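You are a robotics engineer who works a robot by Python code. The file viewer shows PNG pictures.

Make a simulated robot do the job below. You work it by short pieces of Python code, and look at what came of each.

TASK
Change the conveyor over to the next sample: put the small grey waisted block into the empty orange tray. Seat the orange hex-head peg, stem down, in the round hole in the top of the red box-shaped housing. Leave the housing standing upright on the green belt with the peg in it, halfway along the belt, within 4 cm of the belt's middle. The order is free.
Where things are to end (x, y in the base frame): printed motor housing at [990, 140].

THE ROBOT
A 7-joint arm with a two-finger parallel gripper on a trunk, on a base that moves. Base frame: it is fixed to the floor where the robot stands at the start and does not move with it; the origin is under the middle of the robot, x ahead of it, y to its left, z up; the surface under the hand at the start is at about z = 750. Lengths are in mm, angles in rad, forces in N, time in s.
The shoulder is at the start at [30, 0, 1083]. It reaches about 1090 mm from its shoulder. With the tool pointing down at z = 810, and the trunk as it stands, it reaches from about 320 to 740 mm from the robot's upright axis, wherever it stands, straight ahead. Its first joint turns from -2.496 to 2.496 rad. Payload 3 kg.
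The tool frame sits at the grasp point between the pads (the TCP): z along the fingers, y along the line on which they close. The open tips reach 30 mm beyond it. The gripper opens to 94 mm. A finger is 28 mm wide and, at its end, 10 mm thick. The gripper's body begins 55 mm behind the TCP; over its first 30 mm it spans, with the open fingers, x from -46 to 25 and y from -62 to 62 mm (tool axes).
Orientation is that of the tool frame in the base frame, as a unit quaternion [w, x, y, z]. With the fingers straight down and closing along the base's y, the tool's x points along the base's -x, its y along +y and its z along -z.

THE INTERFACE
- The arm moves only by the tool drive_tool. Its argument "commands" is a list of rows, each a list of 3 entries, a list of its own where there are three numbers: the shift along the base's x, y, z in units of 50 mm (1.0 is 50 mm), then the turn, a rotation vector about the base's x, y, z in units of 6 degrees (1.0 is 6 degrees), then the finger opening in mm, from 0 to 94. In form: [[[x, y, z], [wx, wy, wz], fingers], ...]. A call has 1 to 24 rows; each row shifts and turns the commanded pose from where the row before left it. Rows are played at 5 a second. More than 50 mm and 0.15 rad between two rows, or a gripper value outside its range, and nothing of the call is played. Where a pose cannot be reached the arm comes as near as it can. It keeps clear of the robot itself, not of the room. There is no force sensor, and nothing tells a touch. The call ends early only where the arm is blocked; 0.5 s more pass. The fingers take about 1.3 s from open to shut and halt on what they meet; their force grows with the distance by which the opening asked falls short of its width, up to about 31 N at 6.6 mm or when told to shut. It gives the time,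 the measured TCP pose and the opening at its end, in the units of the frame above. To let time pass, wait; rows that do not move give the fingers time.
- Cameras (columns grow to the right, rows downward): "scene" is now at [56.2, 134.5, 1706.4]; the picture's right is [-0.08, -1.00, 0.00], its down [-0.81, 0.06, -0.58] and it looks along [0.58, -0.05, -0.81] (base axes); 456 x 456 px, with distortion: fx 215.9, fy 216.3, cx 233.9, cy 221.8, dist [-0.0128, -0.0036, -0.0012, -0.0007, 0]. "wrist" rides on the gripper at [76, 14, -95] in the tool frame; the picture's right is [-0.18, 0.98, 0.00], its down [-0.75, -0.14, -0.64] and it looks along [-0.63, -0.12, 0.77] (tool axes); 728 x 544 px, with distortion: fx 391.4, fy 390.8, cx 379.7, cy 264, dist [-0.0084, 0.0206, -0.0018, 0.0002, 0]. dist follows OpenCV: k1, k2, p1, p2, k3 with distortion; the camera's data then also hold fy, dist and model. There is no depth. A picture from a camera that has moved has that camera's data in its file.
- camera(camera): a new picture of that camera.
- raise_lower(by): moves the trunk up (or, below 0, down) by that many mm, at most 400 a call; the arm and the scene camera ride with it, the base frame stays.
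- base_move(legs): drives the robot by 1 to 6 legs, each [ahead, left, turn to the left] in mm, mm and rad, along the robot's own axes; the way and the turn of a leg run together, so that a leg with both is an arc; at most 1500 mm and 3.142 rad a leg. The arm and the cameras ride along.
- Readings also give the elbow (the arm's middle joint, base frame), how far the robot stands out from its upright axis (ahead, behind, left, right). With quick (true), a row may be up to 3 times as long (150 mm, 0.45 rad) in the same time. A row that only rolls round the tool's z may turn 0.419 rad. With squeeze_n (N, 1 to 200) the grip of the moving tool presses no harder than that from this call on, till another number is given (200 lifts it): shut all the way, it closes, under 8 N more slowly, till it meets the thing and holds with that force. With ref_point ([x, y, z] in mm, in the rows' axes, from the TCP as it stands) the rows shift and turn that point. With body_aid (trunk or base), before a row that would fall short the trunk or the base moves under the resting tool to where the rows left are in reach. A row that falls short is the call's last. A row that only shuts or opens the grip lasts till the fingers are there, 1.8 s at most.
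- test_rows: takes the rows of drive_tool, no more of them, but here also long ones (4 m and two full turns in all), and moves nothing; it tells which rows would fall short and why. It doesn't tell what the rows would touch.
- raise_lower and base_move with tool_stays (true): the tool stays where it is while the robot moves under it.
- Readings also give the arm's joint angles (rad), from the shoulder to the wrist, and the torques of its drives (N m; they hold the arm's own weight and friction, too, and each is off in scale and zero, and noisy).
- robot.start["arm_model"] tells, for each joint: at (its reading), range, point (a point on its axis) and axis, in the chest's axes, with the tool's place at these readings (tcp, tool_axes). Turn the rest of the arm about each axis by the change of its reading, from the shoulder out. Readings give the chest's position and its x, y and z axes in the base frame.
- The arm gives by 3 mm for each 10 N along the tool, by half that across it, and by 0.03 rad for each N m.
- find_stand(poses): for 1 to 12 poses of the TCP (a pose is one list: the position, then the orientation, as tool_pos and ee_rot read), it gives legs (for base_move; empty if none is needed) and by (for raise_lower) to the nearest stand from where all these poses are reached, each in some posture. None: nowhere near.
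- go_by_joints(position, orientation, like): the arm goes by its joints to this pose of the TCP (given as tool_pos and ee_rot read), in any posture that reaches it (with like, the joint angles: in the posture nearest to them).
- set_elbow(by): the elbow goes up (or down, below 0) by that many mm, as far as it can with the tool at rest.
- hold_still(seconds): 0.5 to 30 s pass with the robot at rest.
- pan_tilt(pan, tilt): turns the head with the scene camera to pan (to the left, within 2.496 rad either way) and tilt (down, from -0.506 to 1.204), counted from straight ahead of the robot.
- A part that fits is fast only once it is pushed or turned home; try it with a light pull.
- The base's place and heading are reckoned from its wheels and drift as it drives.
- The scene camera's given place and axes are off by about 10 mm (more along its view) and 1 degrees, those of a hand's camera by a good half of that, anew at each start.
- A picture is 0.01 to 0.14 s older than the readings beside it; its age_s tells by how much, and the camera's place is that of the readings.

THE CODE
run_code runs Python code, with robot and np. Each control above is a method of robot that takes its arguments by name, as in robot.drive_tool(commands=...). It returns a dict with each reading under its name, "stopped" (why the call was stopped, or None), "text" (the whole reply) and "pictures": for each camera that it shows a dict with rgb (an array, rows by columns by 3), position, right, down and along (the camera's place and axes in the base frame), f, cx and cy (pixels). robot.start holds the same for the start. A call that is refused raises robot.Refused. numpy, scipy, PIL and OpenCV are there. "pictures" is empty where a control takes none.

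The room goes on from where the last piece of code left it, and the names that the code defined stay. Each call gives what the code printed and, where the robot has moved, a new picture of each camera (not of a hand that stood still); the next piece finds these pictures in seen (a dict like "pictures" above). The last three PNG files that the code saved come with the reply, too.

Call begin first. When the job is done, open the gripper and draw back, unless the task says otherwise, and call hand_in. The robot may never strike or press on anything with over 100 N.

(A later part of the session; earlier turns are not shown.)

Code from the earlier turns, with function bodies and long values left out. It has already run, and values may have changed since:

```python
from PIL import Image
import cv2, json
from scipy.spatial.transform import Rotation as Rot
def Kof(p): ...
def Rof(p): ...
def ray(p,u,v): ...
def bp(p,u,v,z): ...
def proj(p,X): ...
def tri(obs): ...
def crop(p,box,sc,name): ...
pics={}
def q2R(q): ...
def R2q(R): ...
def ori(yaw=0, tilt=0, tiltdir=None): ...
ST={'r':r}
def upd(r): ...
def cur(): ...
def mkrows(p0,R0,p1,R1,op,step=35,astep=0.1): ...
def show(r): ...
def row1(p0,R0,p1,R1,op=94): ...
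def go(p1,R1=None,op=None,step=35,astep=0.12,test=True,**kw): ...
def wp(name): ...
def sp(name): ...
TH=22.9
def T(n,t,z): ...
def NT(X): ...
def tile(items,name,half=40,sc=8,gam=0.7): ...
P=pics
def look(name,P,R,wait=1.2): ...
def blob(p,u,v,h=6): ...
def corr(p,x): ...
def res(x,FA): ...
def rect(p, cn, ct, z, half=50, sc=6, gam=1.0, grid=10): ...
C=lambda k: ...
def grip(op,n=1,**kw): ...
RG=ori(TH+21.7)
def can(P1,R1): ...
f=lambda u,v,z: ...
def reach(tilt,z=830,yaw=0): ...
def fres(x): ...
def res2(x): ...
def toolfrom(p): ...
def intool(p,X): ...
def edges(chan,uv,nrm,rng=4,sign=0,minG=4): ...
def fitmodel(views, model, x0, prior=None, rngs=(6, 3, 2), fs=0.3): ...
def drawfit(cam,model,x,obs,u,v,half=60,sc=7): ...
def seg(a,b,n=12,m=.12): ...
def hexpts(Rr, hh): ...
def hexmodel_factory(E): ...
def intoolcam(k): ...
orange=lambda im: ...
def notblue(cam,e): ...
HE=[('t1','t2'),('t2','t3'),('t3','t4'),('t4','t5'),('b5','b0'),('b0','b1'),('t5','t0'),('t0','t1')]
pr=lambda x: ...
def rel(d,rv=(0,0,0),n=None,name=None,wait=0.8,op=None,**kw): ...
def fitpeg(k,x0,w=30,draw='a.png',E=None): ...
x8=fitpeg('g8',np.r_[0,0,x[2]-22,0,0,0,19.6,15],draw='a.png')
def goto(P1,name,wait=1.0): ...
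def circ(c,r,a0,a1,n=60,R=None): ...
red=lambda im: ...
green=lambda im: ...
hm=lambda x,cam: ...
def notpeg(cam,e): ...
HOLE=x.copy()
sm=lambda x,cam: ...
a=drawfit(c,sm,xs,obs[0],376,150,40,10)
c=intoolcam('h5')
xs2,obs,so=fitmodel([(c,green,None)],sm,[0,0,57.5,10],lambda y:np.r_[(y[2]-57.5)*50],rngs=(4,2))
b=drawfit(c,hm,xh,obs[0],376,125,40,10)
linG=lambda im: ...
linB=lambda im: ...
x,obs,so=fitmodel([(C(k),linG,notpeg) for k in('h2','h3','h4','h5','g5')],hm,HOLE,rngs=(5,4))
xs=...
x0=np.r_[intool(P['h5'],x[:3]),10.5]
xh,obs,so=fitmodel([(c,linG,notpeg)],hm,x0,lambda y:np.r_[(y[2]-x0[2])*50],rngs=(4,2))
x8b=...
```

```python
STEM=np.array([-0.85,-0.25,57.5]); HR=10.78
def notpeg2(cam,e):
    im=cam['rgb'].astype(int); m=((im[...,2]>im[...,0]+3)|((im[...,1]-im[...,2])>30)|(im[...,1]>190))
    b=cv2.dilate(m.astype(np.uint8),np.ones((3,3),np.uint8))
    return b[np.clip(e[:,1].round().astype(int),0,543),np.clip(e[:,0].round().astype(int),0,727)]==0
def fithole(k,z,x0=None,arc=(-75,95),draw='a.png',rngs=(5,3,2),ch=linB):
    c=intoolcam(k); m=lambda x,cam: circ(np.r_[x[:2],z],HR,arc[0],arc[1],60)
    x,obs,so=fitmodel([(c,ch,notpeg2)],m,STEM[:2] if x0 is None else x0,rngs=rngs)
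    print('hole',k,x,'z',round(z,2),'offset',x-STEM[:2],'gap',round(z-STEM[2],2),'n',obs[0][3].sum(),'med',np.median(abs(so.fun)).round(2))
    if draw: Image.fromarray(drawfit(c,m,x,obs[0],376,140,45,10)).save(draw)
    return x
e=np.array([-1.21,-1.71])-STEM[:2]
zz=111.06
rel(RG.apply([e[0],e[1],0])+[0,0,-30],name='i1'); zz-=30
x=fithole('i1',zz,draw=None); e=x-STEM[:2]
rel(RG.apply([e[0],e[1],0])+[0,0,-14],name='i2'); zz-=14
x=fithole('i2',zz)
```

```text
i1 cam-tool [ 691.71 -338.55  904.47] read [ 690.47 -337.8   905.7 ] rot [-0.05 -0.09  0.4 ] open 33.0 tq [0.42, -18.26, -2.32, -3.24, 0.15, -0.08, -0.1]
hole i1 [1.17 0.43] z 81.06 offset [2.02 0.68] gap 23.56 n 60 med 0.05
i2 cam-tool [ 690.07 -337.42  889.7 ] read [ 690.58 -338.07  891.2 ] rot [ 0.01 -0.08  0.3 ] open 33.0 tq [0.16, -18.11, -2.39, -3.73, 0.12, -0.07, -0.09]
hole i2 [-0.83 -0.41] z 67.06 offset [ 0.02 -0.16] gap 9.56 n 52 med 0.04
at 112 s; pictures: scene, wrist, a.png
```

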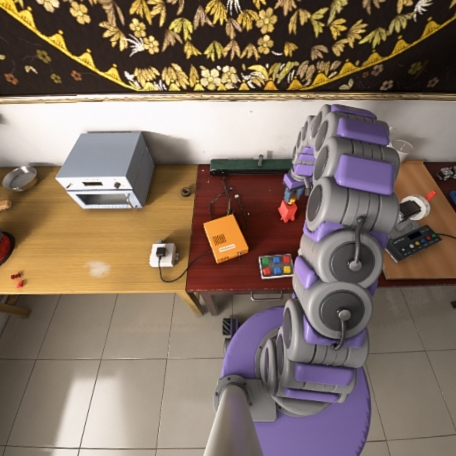

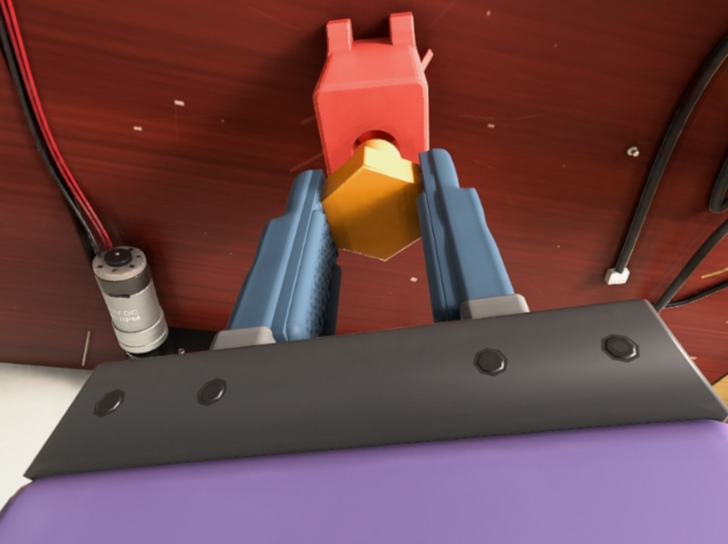

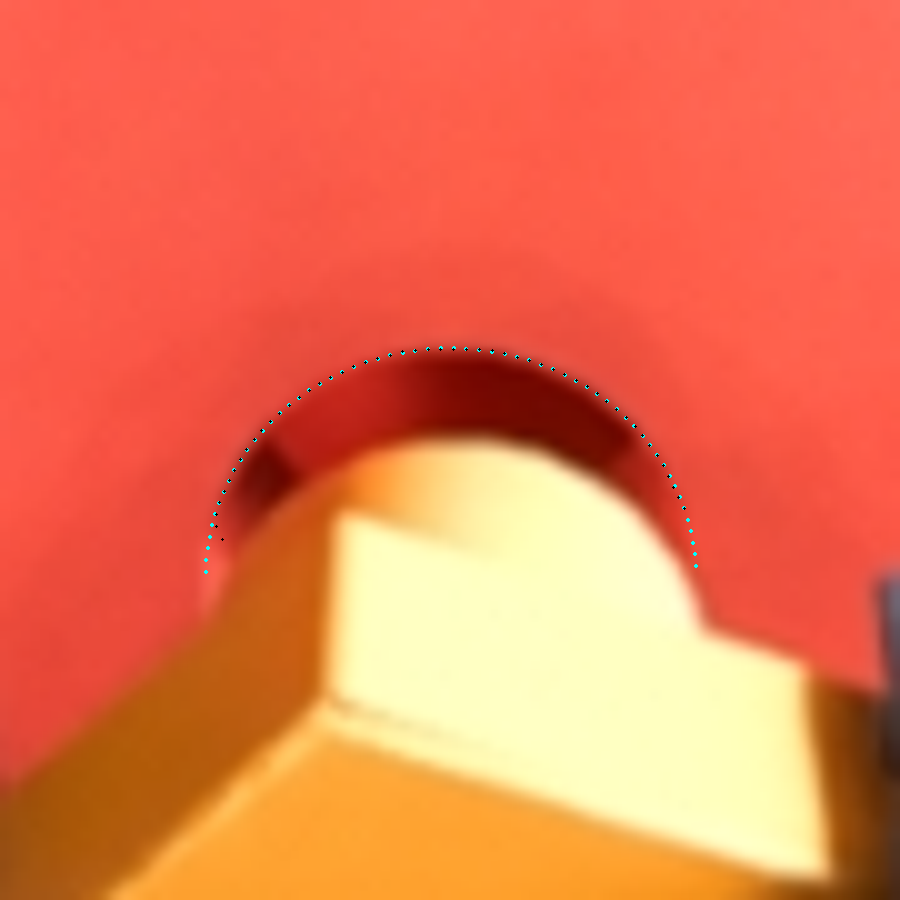

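```python
def lineobs(k,a,b,ch,n=25,rng=4):
    a=np.array(a,float);b=np.array(b,float); uv=a+(b-a)*np.linspace(0,1,n)[:,None]; t=(b-a)/np.linalg.norm(b-a); nr=np.tile([t[1],-t[0]],(n,1))
    e,ok=edges(ch(P[k]['rgb'].astype(float)),uv,nr,rng,minG=2); return e[ok]
def fitline3(k,e,z):
    c=intoolcam(k); X=np.array([bp(c,u,v,z) for u,v in e]); m=X.mean(0); d=np.linalg.svd(X-m)[2][0]; s_=(X-m)@d
    print('line',m,d,np.std(np.cross(X-m,d)[:,2])); return m+d*s_.min(),m+d*s_.max()
tile([(P['i2'],372,110)],'b.png',half=70,sc=7,gam=1)
L=[fitline3('i2',lineobs('i2',(315.5,105),(324,162),linB),zz),fitline3('i2',lineobs('i2',(428.5,95),(428.5,142),linB),zz),fitline3('i2',lineobs('i2',(328,92),(415,85),linB),zz)]
HREF=np.r_[x,zz]
def housem(x,cam):
    S=[seg(a,b,25,0) for a,b in L]; A=np.vstack([s[0] for s in S])-HREF;B=np.vstack([s[1] for s in S])-HREF
    R=Rot.from_rotvec([0,0,x[3]*.01]); return R.apply(A)+x[:3],R.apply(B)+x[:3],0
def track(k,x0):
    c=intoolcam(k); x,obs,so=fitmodel([(c,linB,notpeg)],housem,x0,rngs=(4,2,2))
    print('track',k,x,'offset',x[:3]-STEM,'n',obs[0][3].sum(),'med',np.median(abs(so.fun)).round(2)); return x
xt=track('i2',np.r_[HREF,0]); track('i1',np.r_[1.17,.43,81,0]); track('h5',np.r_[-1.2,-1.7,111,0])
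rel(RG.apply([0,-0.16,0])+[0,0,-6],name='i3'); zz-=6
xt=track('i3',xt-[0,0,6,0]); x=fithole('i3',xt[2],arc=(-60,75))
```

```text
line [ 15.55 -20.45  67.06] [-0.99 -0.16 -0.  ] 0.30696485391706424
line [10.07 23.84 67.06] [-1.   -0.08 -0.  ] 0.030121979725673768
line [26.79  3.16 67.06] [-0.09  1.   -0.  ] 0.06891412166422166
track i2 [-1.18 -0.31 68.21 -0.27] offset [-0.33 -0.06 10.71] n 62 med 0.15
track i1 [ 0.42  0.49 83.61 -0.17] offset [ 1.27  0.74 26.11] n 75 med 0.13
track h5 [ -2.08  -1.63 114.55  -0.06] offset [-1.23 -1.38 57.05] n 74 med 0.21
i3 cam-tool [ 689.52 -337.04  883.31] read [ 688.81 -338.4   885.4 ] rot [ 0.09 -0.04  0.4 ] open 33.0 tq [0.37, -18.63, -2.13, -3.64, 0.19, -0.08, -0.09]
track i3 [-1.49 -0.48 61.5   0.03] offset [-0.64 -0.23  4.  ] n 70 med 0.21
hole i3 [-1.6  -0.82] z 61.5 offset [-0.75 -0.57] gap 4.0 n 20 med 0.1
at 114 s; pictures: scene, wrist, b.png, a.png
```

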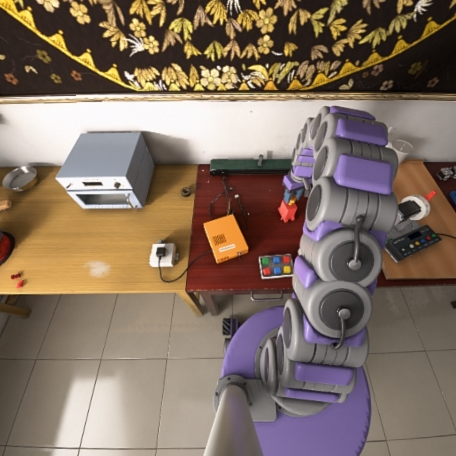

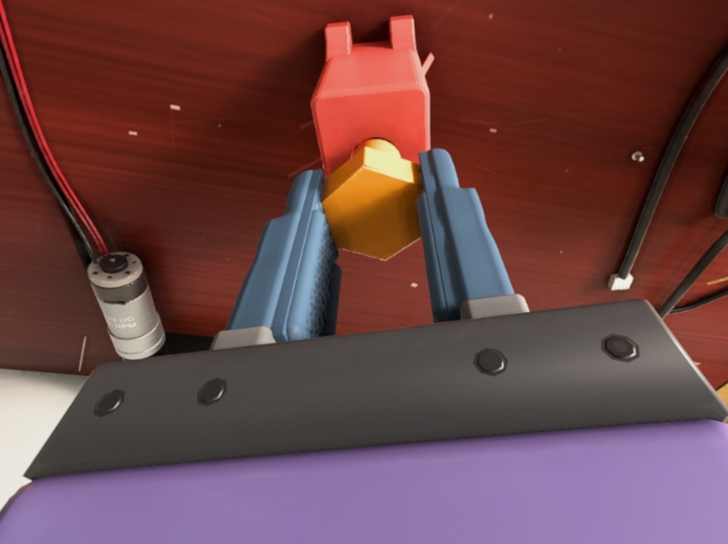

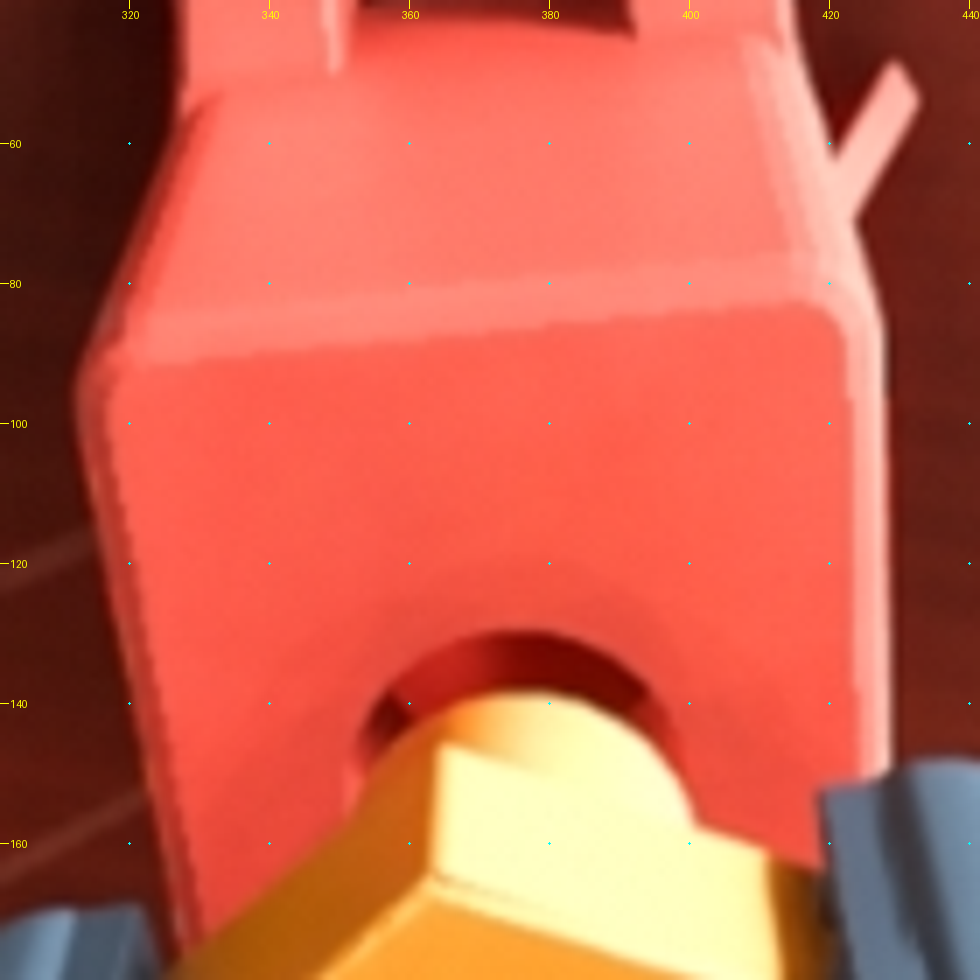

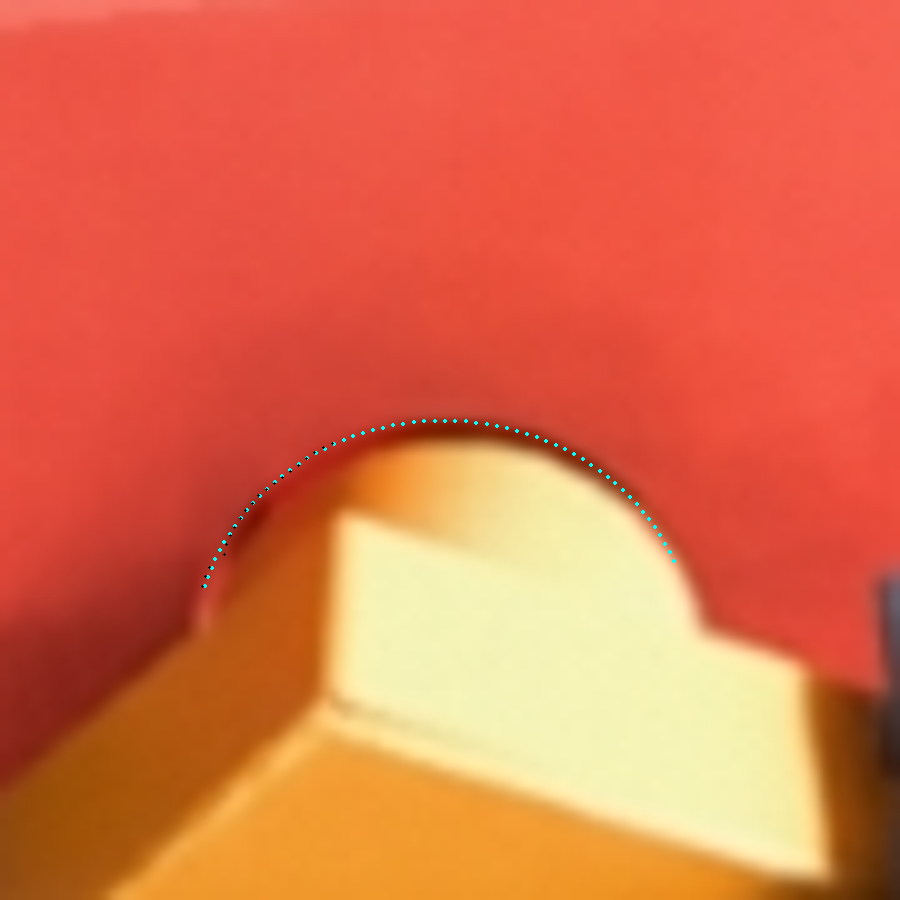

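```python
linR=lambda im: 500*(im[...,0]/255)**1.5
L=[fitline3('i2',lineobs('i2',(313.5,103),(325,162),red,rng=2.5),67.06),fitline3('i2',lineobs('i2',(428.3,95),(428.7,142),green,rng=2.5),67.06),fitline3('i2',lineobs('i2',(328,91),(412,83),linB,rng=2.5),67.06)]
def housem(x,cam):
    A,B=seg(*L[cam['part']],25,0); R=Rot.from_rotvec([0,0,x[3]*.01]); return R.apply(A-HREF)+x[:3],R.apply(B-HREF)+x[:3],0
def track(k,x0,rngs=(3,2,1.5)):
    V=[(dict(intoolcam(k),part=i),ch,notpeg) for i,ch in enumerate((red,green,linB))]
    x,obs,so=fitmodel(V,housem,x0,rngs=rngs)
    print('track',k,x,'offset',x[:3]-STEM,'n',[o[3].sum() for o in obs],'med',np.median(abs(so.fun)).round(2)); return x
track('i2',np.r_[HREF,0]); track('i1',np.r_[1.17,.43,81,0]); track('h5',np.r_[-1.2,-1.7,111,0]); xt=track('i3',np.r_[-1.3,-.6,61,0])
```

```text
line [ 12.6  -22.3   67.06] [-1.   -0.09 -0.  ] 0.030963766306741244
line [10.04 23.97 67.06] [-1.   -0.08 -0.  ] 0.017985866564290336
line [26.84  2.62 67.06] [-0.09  1.   -0.  ] 0.07365957751754951
track i2 [-0.83 -0.41 67.05  0.04] offset [ 0.02 -0.16  9.55] n [np.int64(25), np.int64(16), np.int64(25)] med 0.05
track i1 [ 0.94  0.35 81.67  0.12] offset [ 1.79  0.6  24.17] n [np.int64(25), np.int64(25), np.int64(25)] med 0.07
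track h5 [ -1.26  -1.79 111.11   0.14] offset [-0.41 -1.54 53.61] n [np.int64(25), np.int64(25), np.int64(25)] med 0.09
track i3 [-1.19 -0.61 60.56  0.18] offset [-0.34 -0.36  3.06] n [np.int64(24), np.int64(24), np.int64(25)] med 0.1
at 114 s; pictures: none, as the robot has not moved
```

```python
rel(RG.apply([-0.34,-0.36,0])+[0,0,-1.5],name='i4')
xt=track('i4',np.r_[STEM[:2],59.1,0.1])
tile([(P['i3'],376,150),(P['i4'],376,150)],'a.png',half=36,sc=11,gam=1)
```

```text
i4 cam-tool [ 688.53 -336.66  881.56] read [ 688.42 -337.26  882.8 ] rot [ 0.08 -0.    0.29] open 33.0 tq [0.4, -18.44, -2.05, -3.37, 0.19, -0.11, -0.06]
track i4 [ 87.34 -18.64 -40.96 313.82] offset [ 88.19 -18.39 -98.46] n [np.int64(9), np.int64(0), np.int64(8)] med 0.08
at 115 s; pictures: scene, wrist, a.png
```

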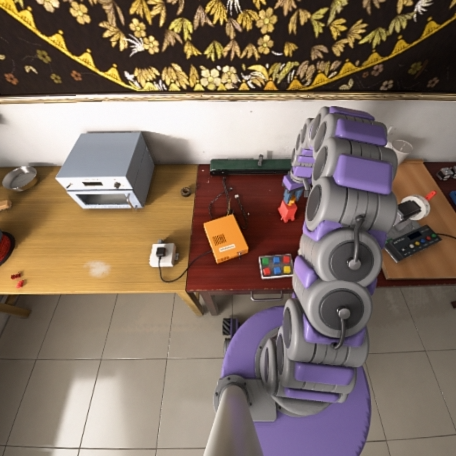

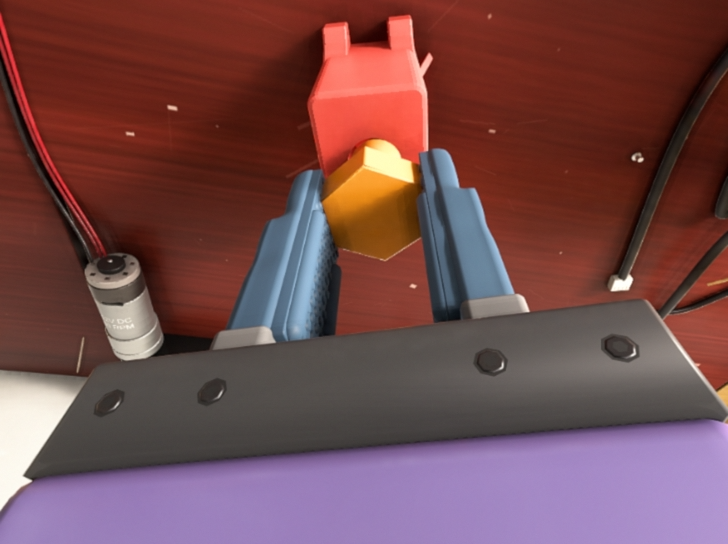

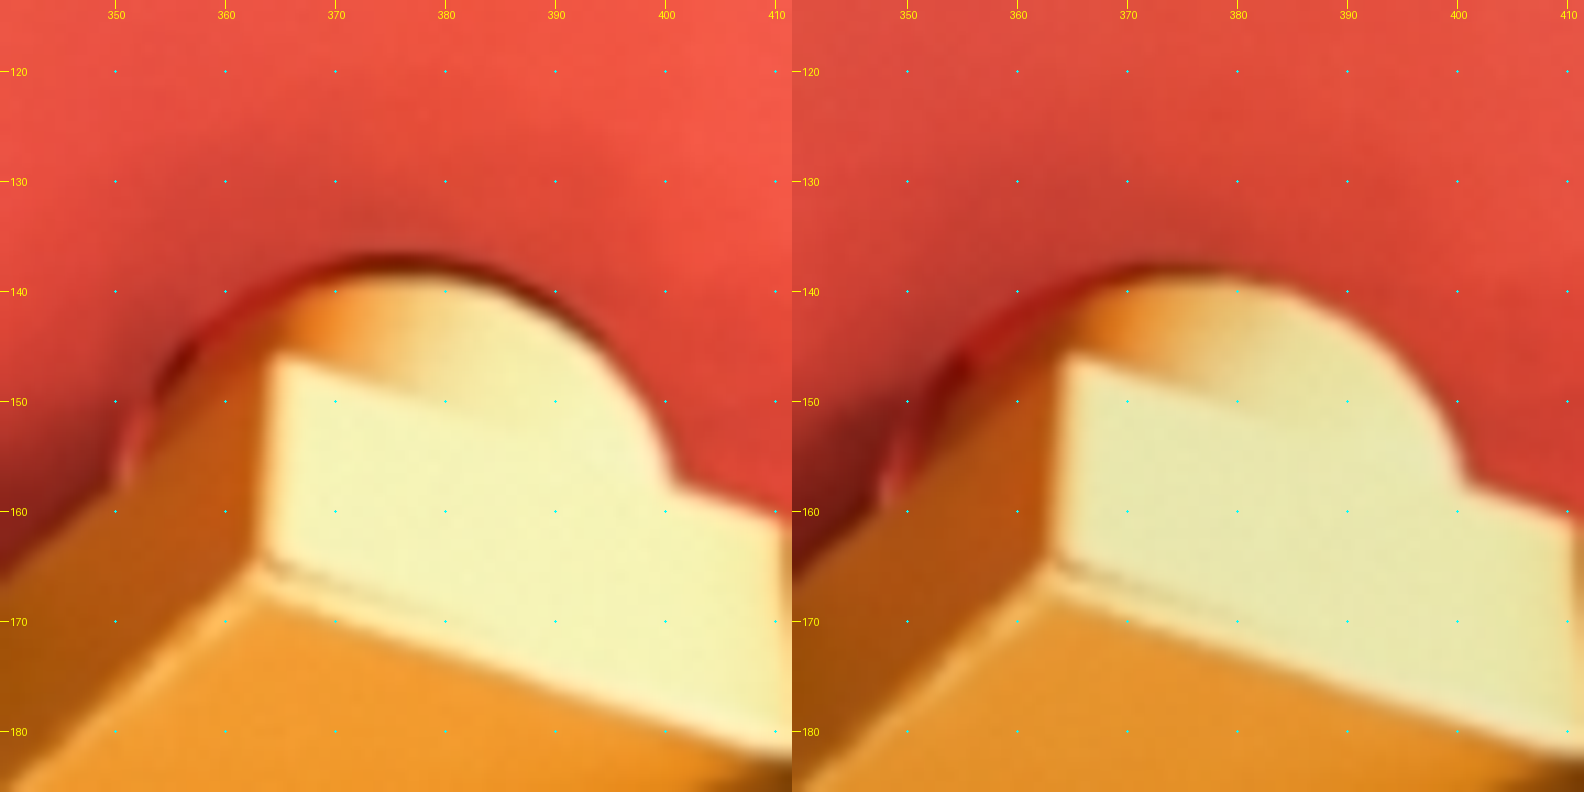

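```python
def track(k,x0,rngs=(3,2,1.5),quiet=False):
    V=[(dict(intoolcam(k),part=i),ch,notpeg) for i,ch in enumerate((red,green,linB))]
    best=None
    for dx,dy in [(0,0),(0,-1),(0,1),(1,0),(-1,0),(1,1),(-1,-1),(1,-1),(-1,1),(0,2),(0,-2)]:
        xi=np.array(x0,float)+[dx,dy,0,0]
        try: x,obs,so=fitmodel(V,housem,xi,lambda y:np.r_[(y[2]-x0[2])*0.05,(y[3]-x0[3])*0.2],rngs=rngs)
        except Exception: continue
        sc=(np.abs(so.fun)<0.3).sum()
        if best is None or sc>best[0]: best=(sc,x,obs,so)
        if sc>=68: break
    sc,x,obs,so=best
    print('track',k,'offset',x[:3]-STEM,'yaw',x[3].round(2),'good',sc); return x
xt=track('i4',np.r_[-1,-1.5,59.1,0.1])
e=xt[:3]-STEM
rel(RG.apply([e[0],e[1],0]),name='i5'); xt=track('i5',np.r_[STEM[:2],xt[2:]])
rel([0,0,0],name='i6'); xt=track('i6',xt)
rel([0,0,0],name='i7'); xt=track('i7',xt)
```

```text
track i4 offset [-0.07 -1.29  1.81] yaw 0.15 good 73
i5 cam-tool [ 688.43 -338.73  882.  ] read [ 690.37 -338.3   882.9 ] rot [0.13 0.01 0.26] open 33.0 tq [0.37, -18.66, -2.04, -3.38, 0.15, -0.13, -0.05]
track i5 offset [-0.1   0.85  1.21] yaw -0.01 good 72
i6 cam-tool [ 688.43 -338.73  882.  ] read [ 690.37 -338.3   882.9 ] rot [0.13 0.01 0.26] open 33.0 tq [0.16, -18.72, -2.15, -3.22, 0.15, -0.1, -0.08]
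track i6 offset [-0.09  0.85  1.18] yaw -0.01 good 72
i7 cam-tool [ 688.52 -338.77  882.  ] read [ 690.46 -338.34  882.8 ] rot [0.14 0.01 0.26] open 33.0 tq [0.55, -18.45, -2.41, -3.46, 0.11, -0.13, -0.09]
track i7 offset [-0.05  0.87  1.16] yaw 0.08 good 69
at 118 s; pictures: scene, wrist
```

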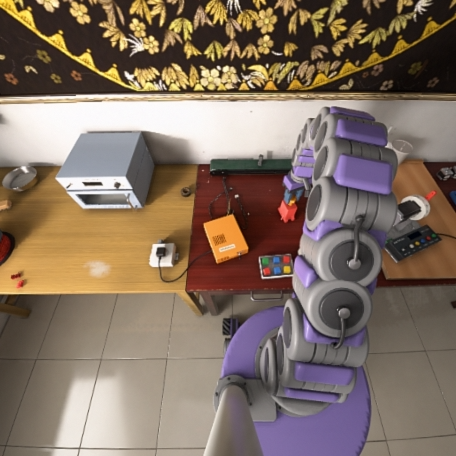

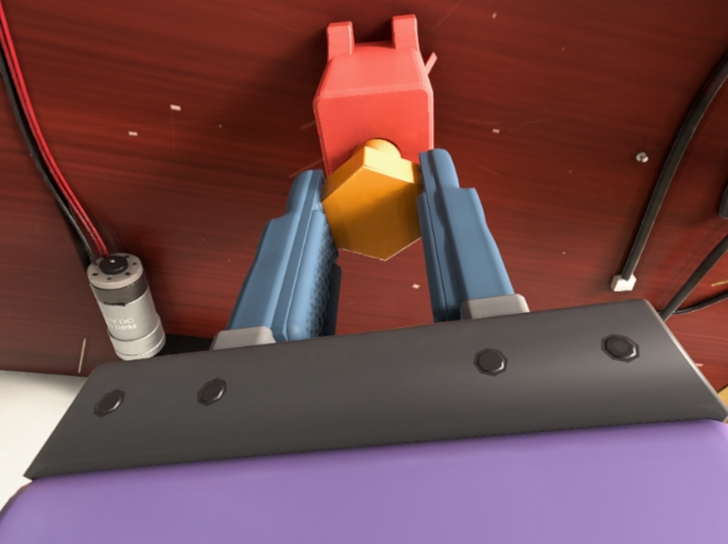

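```python
def step(dx,dy,dz,name):
    global xt
    rel(RG.apply([dx,dy,0])+[0,0,-dz],name=name,wait=0.5)
    xt=track(name,np.r_[xt[0]-dx,xt[1]-dy,xt[2]-dz,xt[3]]); return xt[:3]-STEM
e=step(0,0.45,0.3,'j1')
for i in range(4):
    if np.hypot(*e[:2])<0.25: break
    e=step(0.6*e[0],0.6*e[1],0.0,'j2')
tile([(P['i7'],376,150),(P['j2'] if 'j2' in P else P['j1'],376,150)],'a.png',half=36,sc=11,gam=1)
```

```text
j1 cam-tool [ 688.43 -338.73  882.  ] read [ 690.37 -338.3   882.8 ] rot [0.13 0.01 0.26] open 33.0 tq [0.46, -18.45, -2.03, -3.25, 0.14, -0.07, -0.05]
track j1 offset [-0.08  0.85  1.19] yaw 0.05 good 72
j2 cam-tool [ 689.17 -336.65  880.6 ] read [ 690.47 -337.04  883.8 ] rot [ 0.04 -0.05  0.4 ] open 33.0 tq [0.45, -18.61, -1.97, -3.36, 0.13, -0.1, -0.09]
track j2 offset [ 0.3  -0.54  1.8 ] yaw 0.14 good 71
j2 cam-tool [ 688.02 -339.08  881.4 ] read [ 689.05 -339.37  883.9 ] rot [-0.02 -0.01  0.33] open 33.0 tq [0.34, -18.32, -1.95, -3.13, 0.18, -0.1, -0.08]
track j2 offset [-0.52  0.34  1.83] yaw 0.2 good 71
j2 cam-tool [ 688.06 -338.99  881.4 ] read [ 689.05 -339.37  883.9 ] rot [-0.02 -0.01  0.33] open 33.0 tq [0.7, -18.78, -2.23, -3.45, 0.17, -0.11, -0.08]
track j2 offset [-0.5   0.33  1.8 ] yaw 0.16 good 70
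j2 cam-tool [ 687.93 -339.04  881.9 ] read [ 690.01 -337.61  883.5 ] rot [-0.01 -0.    0.33] open 33.0 tq [0.2, -18.67, -1.92, -3.46, 0.16, -0.09, -0.08]
track j2 offset [-0.64  0.3   2.22] yaw 0.19 good 72
at 123 s; pictures: scene, wrist, a.png
```

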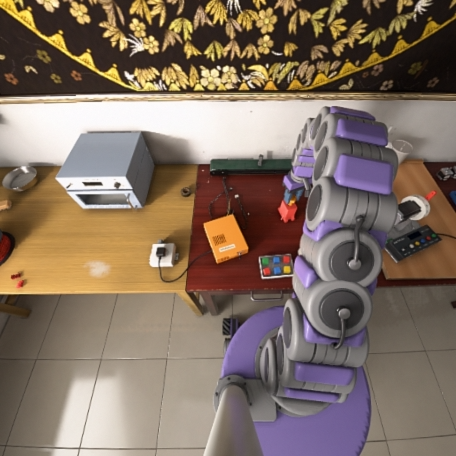

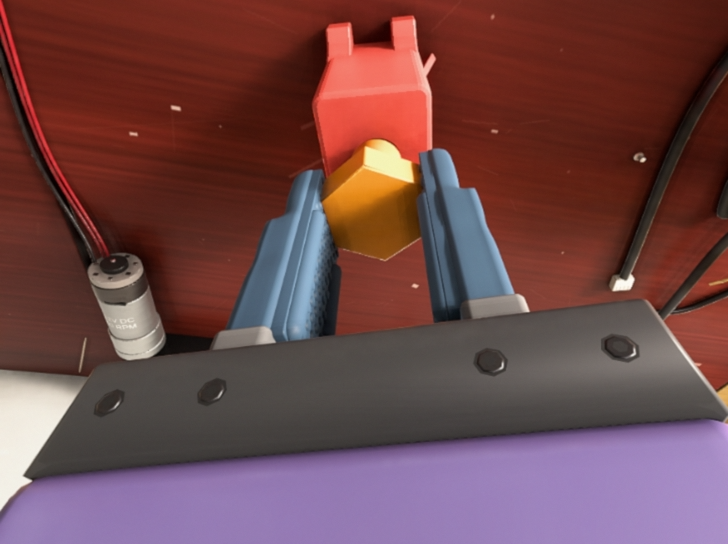

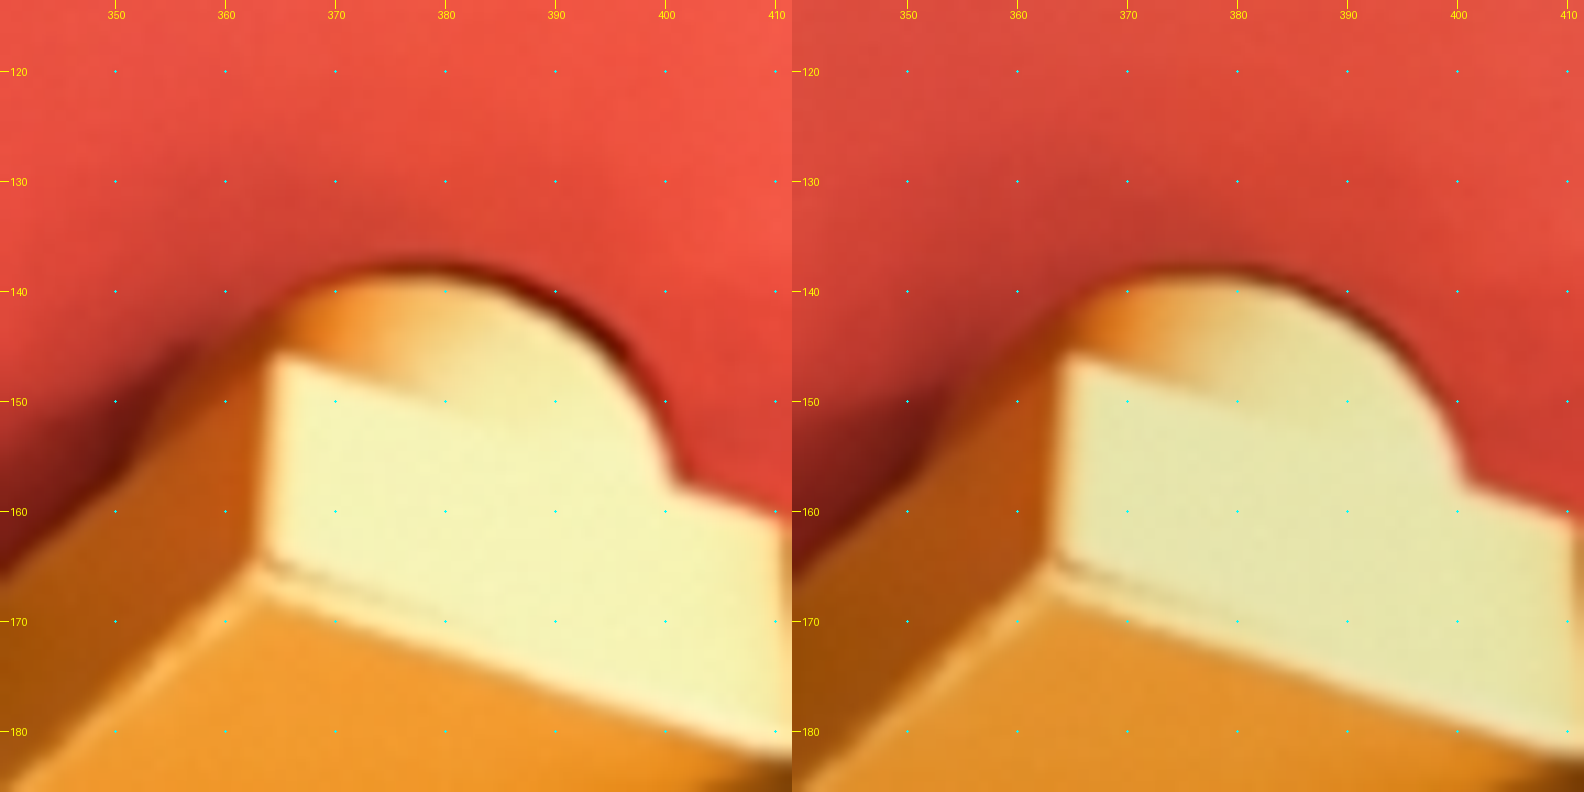

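```python
rel(RG.apply([-0.2,0.1,0])+[0,0,-4],n=4,name='j3',wait=0.5)
xt=track('j3',np.r_[STEM[:2],56.5,0.1])
tile([(P['j2'],376,150),(P['j3'],376,150)],'a.png',half=36,sc=11,gam=1)
```

```text
j3 cam-tool [ 689.78 -336.74  878.63] read [ 691.25 -338.02  879.6 ] rot [ 0.07 -0.07  0.32] open 33.0 tq [0.39, -18.63, -1.87, -3.33, 0.13, -0.17, -0.05]
track j3 offset [ 0.2   0.03 -1.54] yaw 0.42 good 68
at 125 s; pictures: scene, wrist, a.png
```

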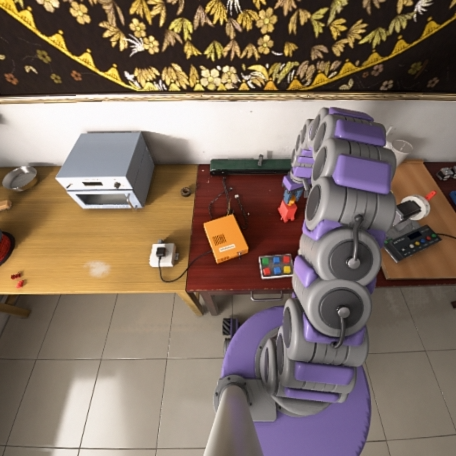

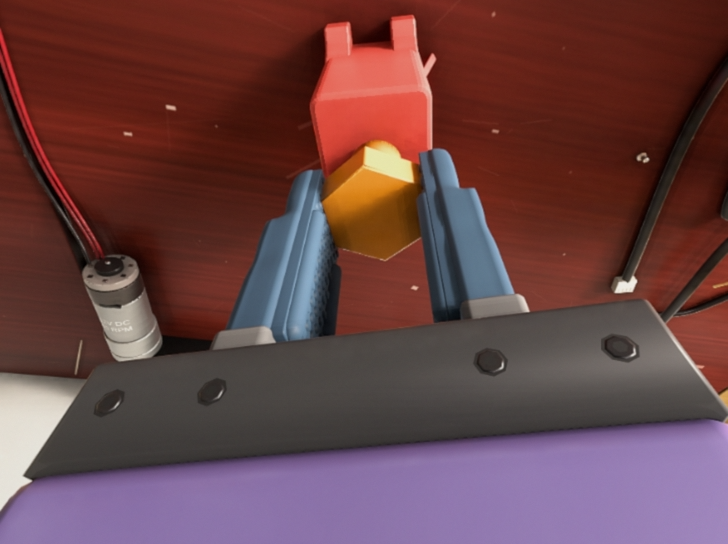

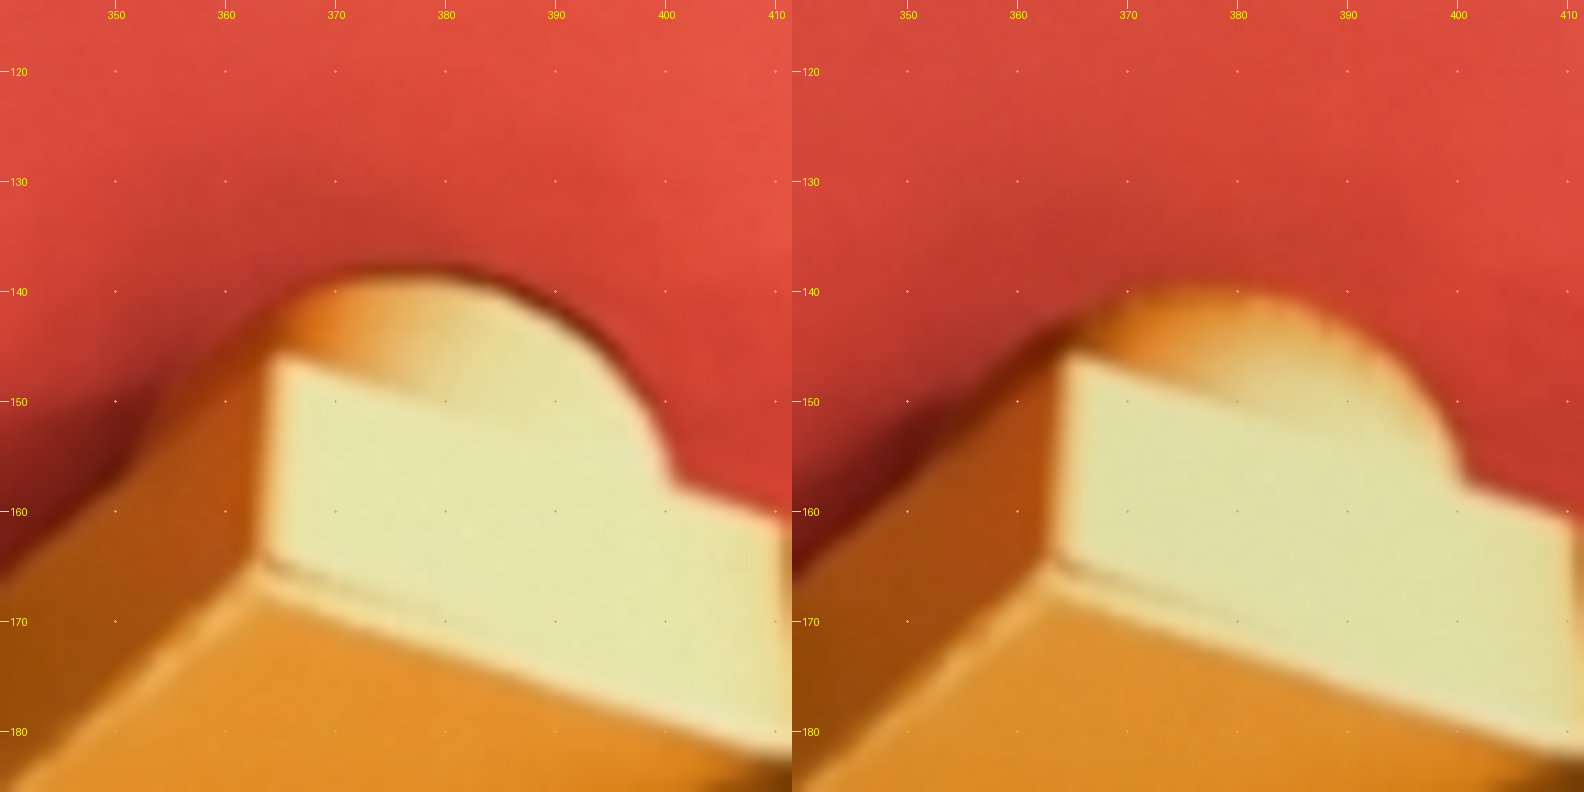

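```python
for i in range(3):
    rel([0,0,-5],n=3,name='k%d'%i,wait=0.5)
    xt=track('k%d'%i,np.r_[STEM[:2],xt[2]-5,xt[3]])
    if ST['r']['joint torques'][1]>-15: print('resistance'); break
tile([(P['k0'],376,150),(P['k%d'%i],376,150)],'a.png',half=70,sc=6,gam=1)
```

```text
k0 cam-tool [ 690.29 -339.07  872.16] read [ 690.4  -337.45  873.5 ] rot [ 0.01 -0.13  0.36] open 33.0 tq [0.46, -18.53, -2.38, -3.07, 0.15, -0.09, -0.05]
track k0 offset [-1.89  0.51 -2.58] yaw 0.22 good 64
k1 cam-tool [ 690.   -338.49  868.24] read [ 691.89 -339.59  867.9 ] rot [ 0.1  -0.06  0.34] open 33.0 tq [0.25, -18.37, -2.28, -2.96, 0.16, -0.12, -0.08]
track k1 offset [ 0.86  0.76 -7.64] yaw 0.41 good 60
k2 cam-tool [ 688.72 -339.39  861.35] read [ 689.2  -338.24  864.2 ] rot [-0.06 -0.    0.38] open 33.0 tq [0.56, -18.48, -1.86, -3.28, 0.14, -0.07, -0.12]
track k2 offset [  0.78  -1.47 -12.06] yaw 0.01 good 54
at 129 s; pictures: scene, wrist, a.png
```

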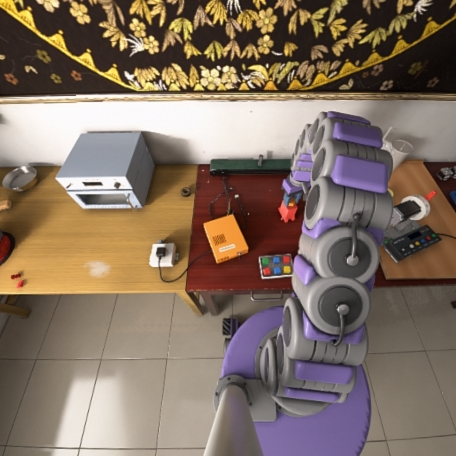

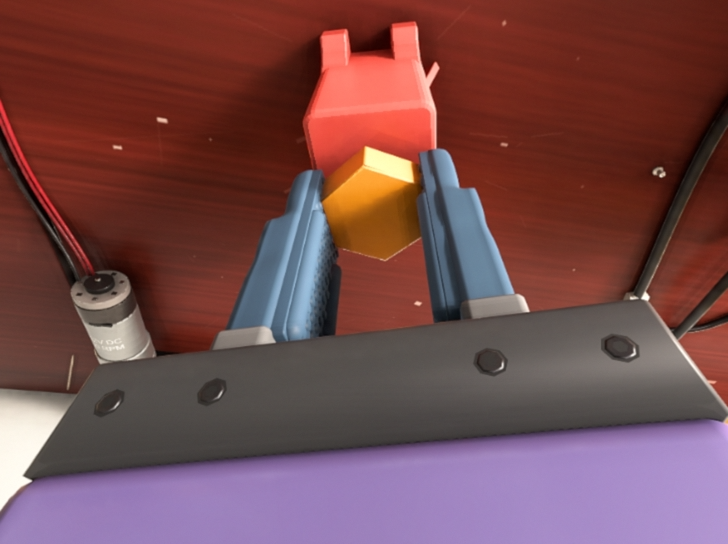

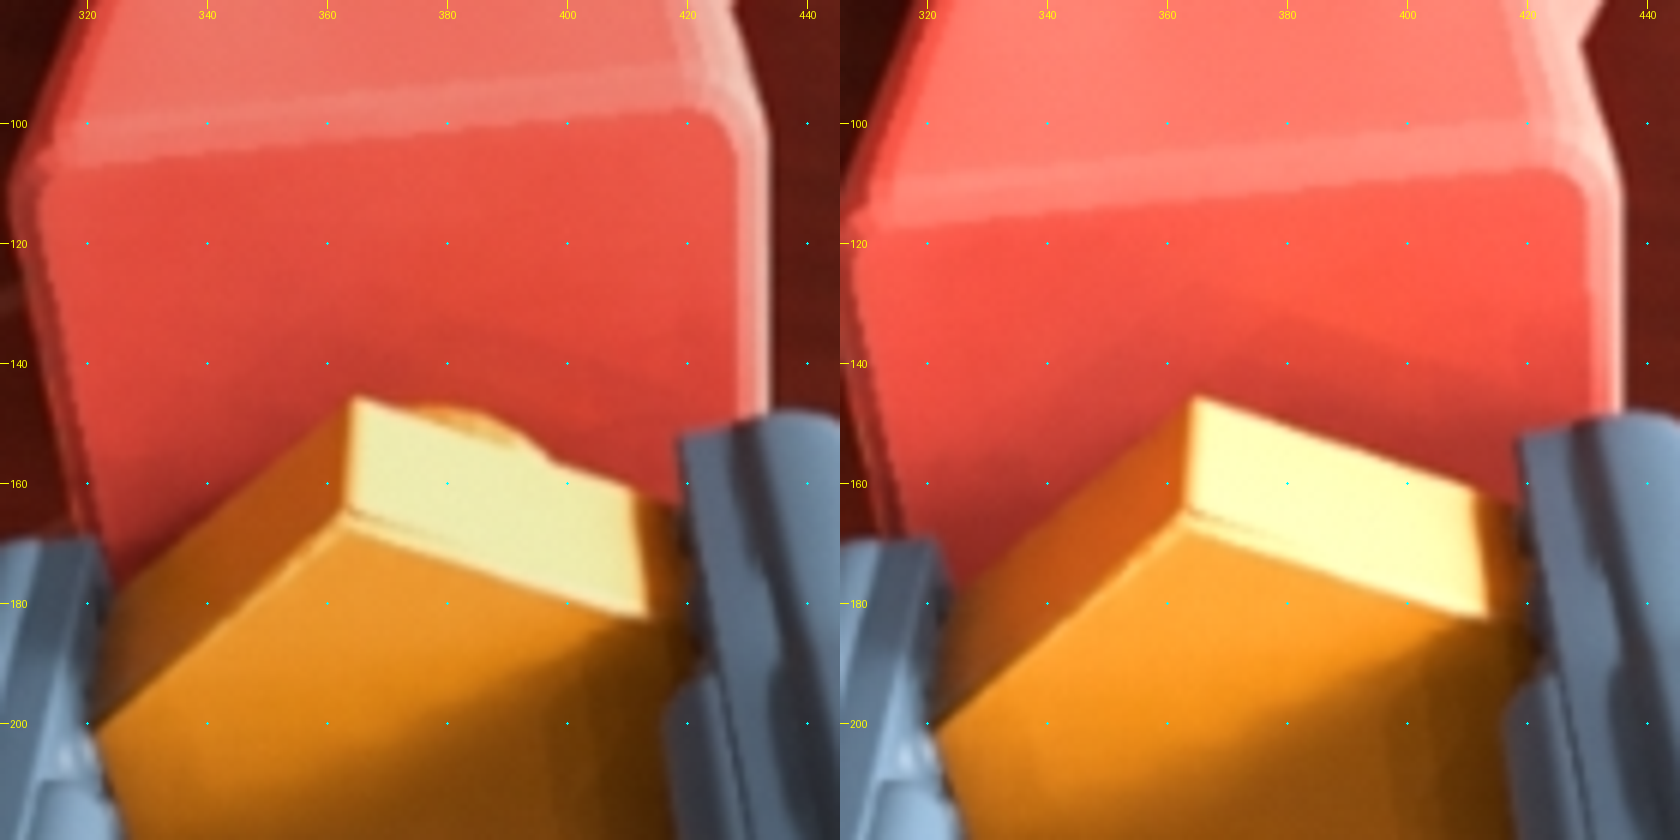

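```python
for i,d in enumerate((5,2.5,2,2)):
    rel([0,0,-d],n=2,name='l%d'%i,wait=0.5)
    if ST['r']['joint torques'][1]>-16.5: print('resistance'); break
tile([(P['l0'],376,150),(P['l%d'%i],376,150)],'a.png',half=80,sc=5,gam=1)
```

```text
l0 cam-tool [ 688.49 -337.7   858.53] read [ 690.16 -338.54  859.6 ] rot [ 0.01 -0.12  0.33] open 33.0 tq [0.61, -18.83, -1.83, -3.76, 0.18, -0.09, -0.07]
l1 cam-tool [ 689.02 -338.1   858.44] read [ 690.92 -337.77  858.7 ] rot [ 0.11 -0.06  0.41] open 33.0 tq [0.26, -8.22, -1.59, 4.36, 0.17, 0.52, -0.15]
resistance
at 132 s; pictures: scene, wrist, a.png
```

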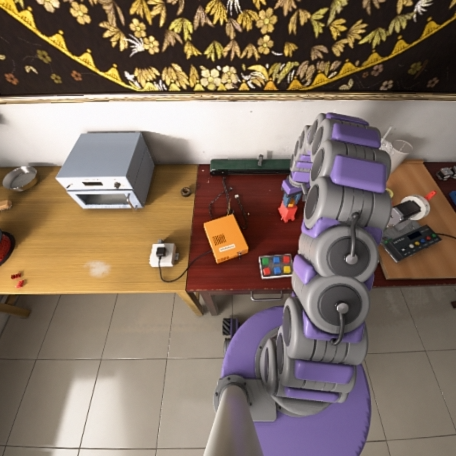

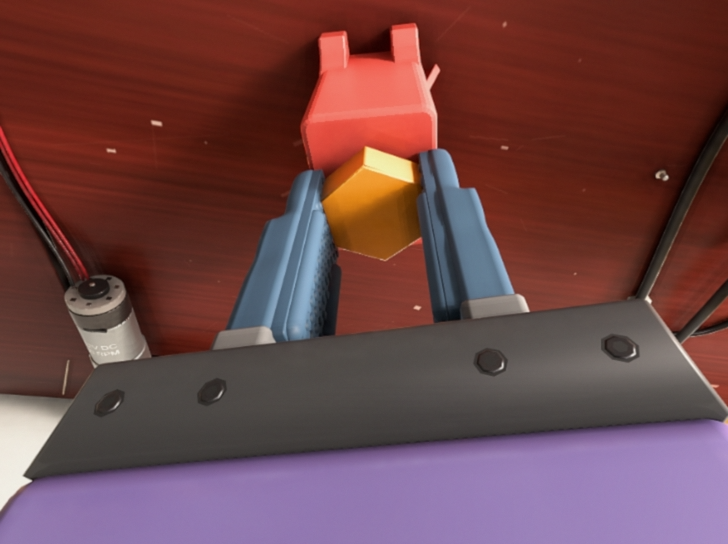

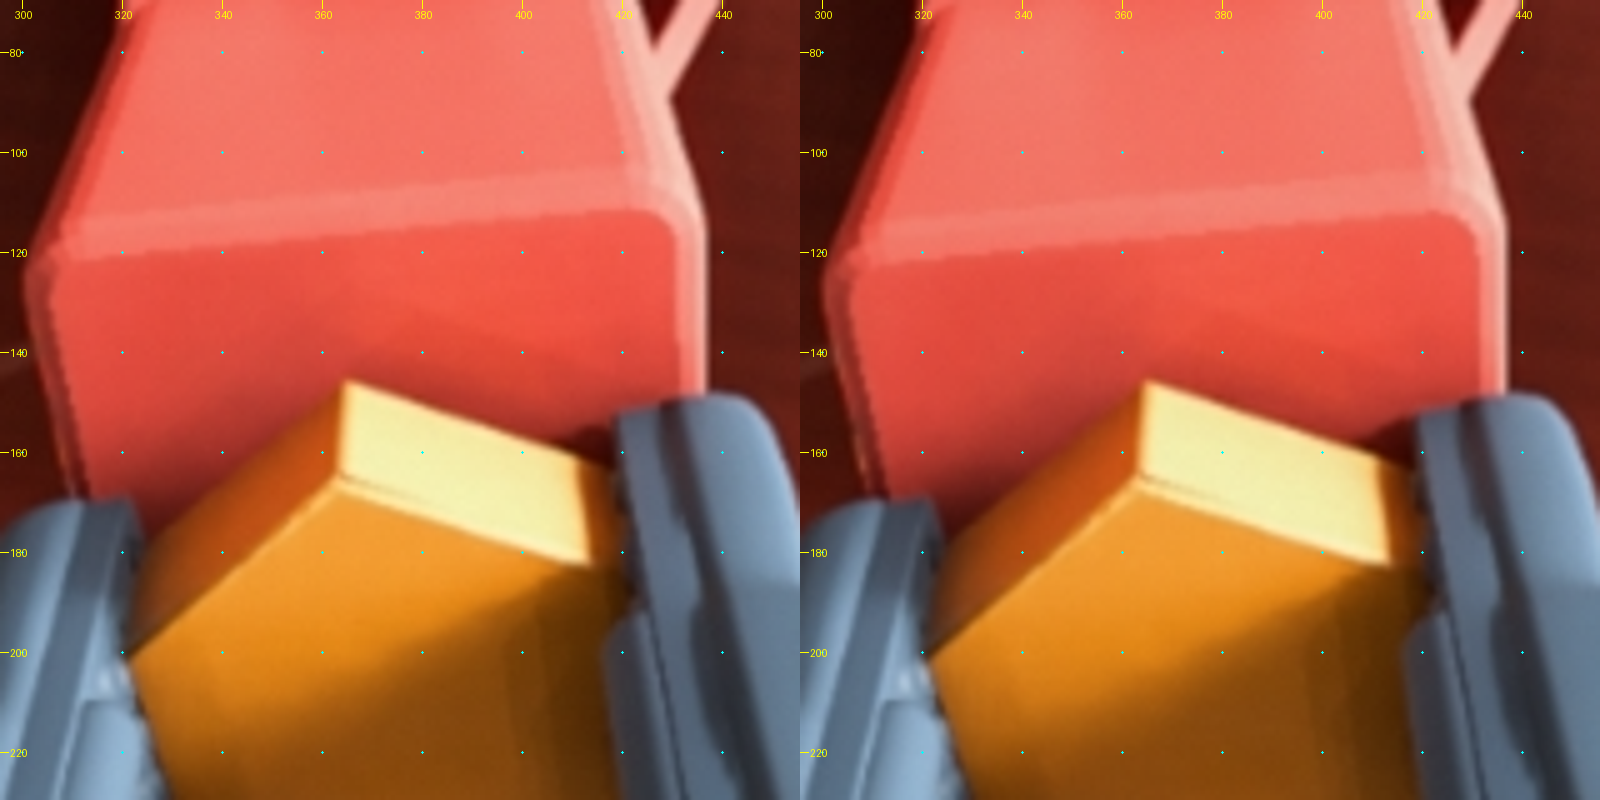

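```python
xt=track('l1',np.r_[STEM[:2],35.3,0.1])
rel([0,0,1.5],name='l2',wait=0.5)
grip(40,2); grip(60,2)
rel([0,0,0],name='l3')
rel([0,0,50],n=4,name='l4')
print(can(T(610,-360,890),ori(TH+16,50)))
```

```text
track l1 offset [  0.02  -0.42 -22.36] yaw 0.1 good 44
l2 cam-tool [ 689.09 -337.63  857.15] read [ 691.46 -337.78  858.7 ] rot [-0.04  0.02  0.4 ] open 33.0 tq [0.31, -16.84, -2.31, -2.53, 0.18, -0.48, -0.1]
t 133.3 pos [768.2, -42.2, 858.7] q [0.0, -0.382, 0.924, 0.001] open 39.9 stopped None
  j [0.091, 0.309, 0.061, 0.34, -0.096, 0.283, -0.515] tq [0.53, -16.13, -2.25, -1.66, 0.17, -0.06, -0.08] base [178.7, -194.9, 0.39] trunk [-36.0, 354.0]
t 134.3 pos [768.1, -42.2, 858.2] q [-0.001, -0.382, 0.924, 0.001] open 60.0 stopped None
  j [0.093, 0.309, 0.061, 0.34, -0.096, 0.283, -0.515] tq [0.88, -18.78, -1.95, -2.83, 0.11, -0.07, -0.09] base [178.7, -194.9, 0.39] trunk [-36.0, 354.0]
l3 cam-tool [ 688.68 -337.66  856.61] read [ 691.1  -337.85  858.2 ] rot [-0.09  0.11  0.4 ] open 60.0 tq [0.32, -18.39, -2.15, -3.19, 0.11, -0.07, -0.09]
l4 cam-tool [ 691.17 -339.01  905.71] read [ 691.99 -339.1   907.9 ] rot [-0.14  0.08  0.32] open 60.0 tq [0.23, -18.38, -1.78, -3.47, 0.17, -0.1, -0.06]
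every row is in reach
at 137 s; pictures: scene, wrist
```

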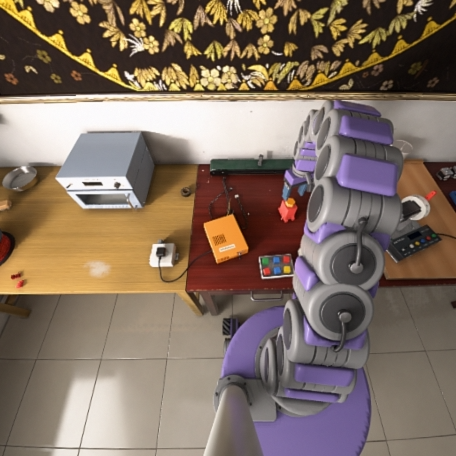

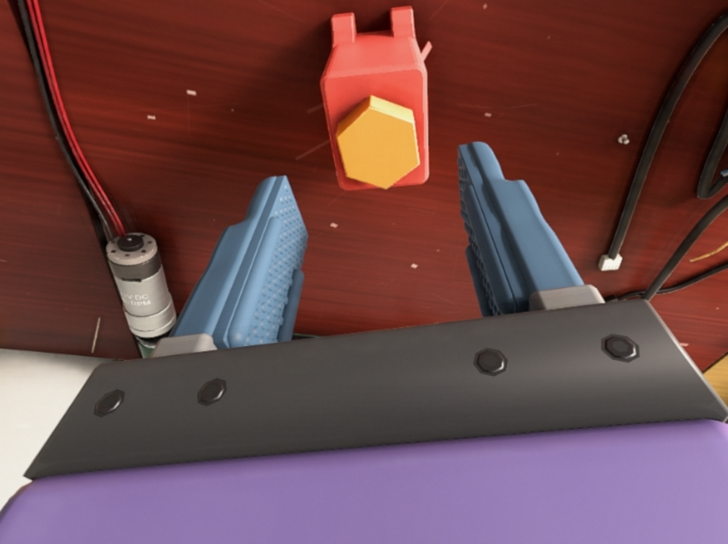

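```python
go(T(640,-350,930),RG,op=94)
go(T(610,-360,930),ori(TH+16,50))
look('m1',T(615,-359,875),ori(TH+16,50))
u,v=proj(C('m1'),T(689.5,-337.5,825))[0]; print(u,v,NT(P['m1']['position']))
tile([(P['m1'],u,v)],'a.png',half=70,sc=8,gam=1)
```

```text
t 138.3 pos [724.5, -75.3, 930.6] q [0.003, -0.378, 0.926, -0.001] open 93.8 stopped None
  j [0.138, 0.227, 0.061, 0.398, -0.126, 0.284, -0.515] tq [-0.22, -18.52, -2.37, 0.01, 0.09, -1.31, -0.1] base [178.5, -195.0, 0.39] trunk [-36.0, 354.0]
t 140.5 pos [702.3, -93.8, 929.4] q [0.397, -0.303, 0.855, 0.139] open 93.8 stopped None
  j [0.506, 0.183, 0.421, 0.627, -0.499, -0.113, -0.902] tq [0.69, -13.05, -1.99, 0.01, -0.33, -0.58, -0.1] base [178.6, -194.9, 0.39] trunk [-36.0, 354.0]
t 141.3 pos [707.5, -90.9, 875.9] q [0.398, -0.304, 0.854, 0.142] open 93.8 stopped None
  j [0.487, 0.239, 0.452, 0.618, -0.595, -0.145, -0.941] tq [0.75, -13.7, -1.93, 0.68, -0.27, -0.32, -0.02] base [178.7, -195.0, 0.39] trunk [-36.0, 354.0]
379.32949851446494 155.36765578265386 [ 493.55 -378.92  876.4 ]
at 143 s; pictures: scene, wrist, a.png
```

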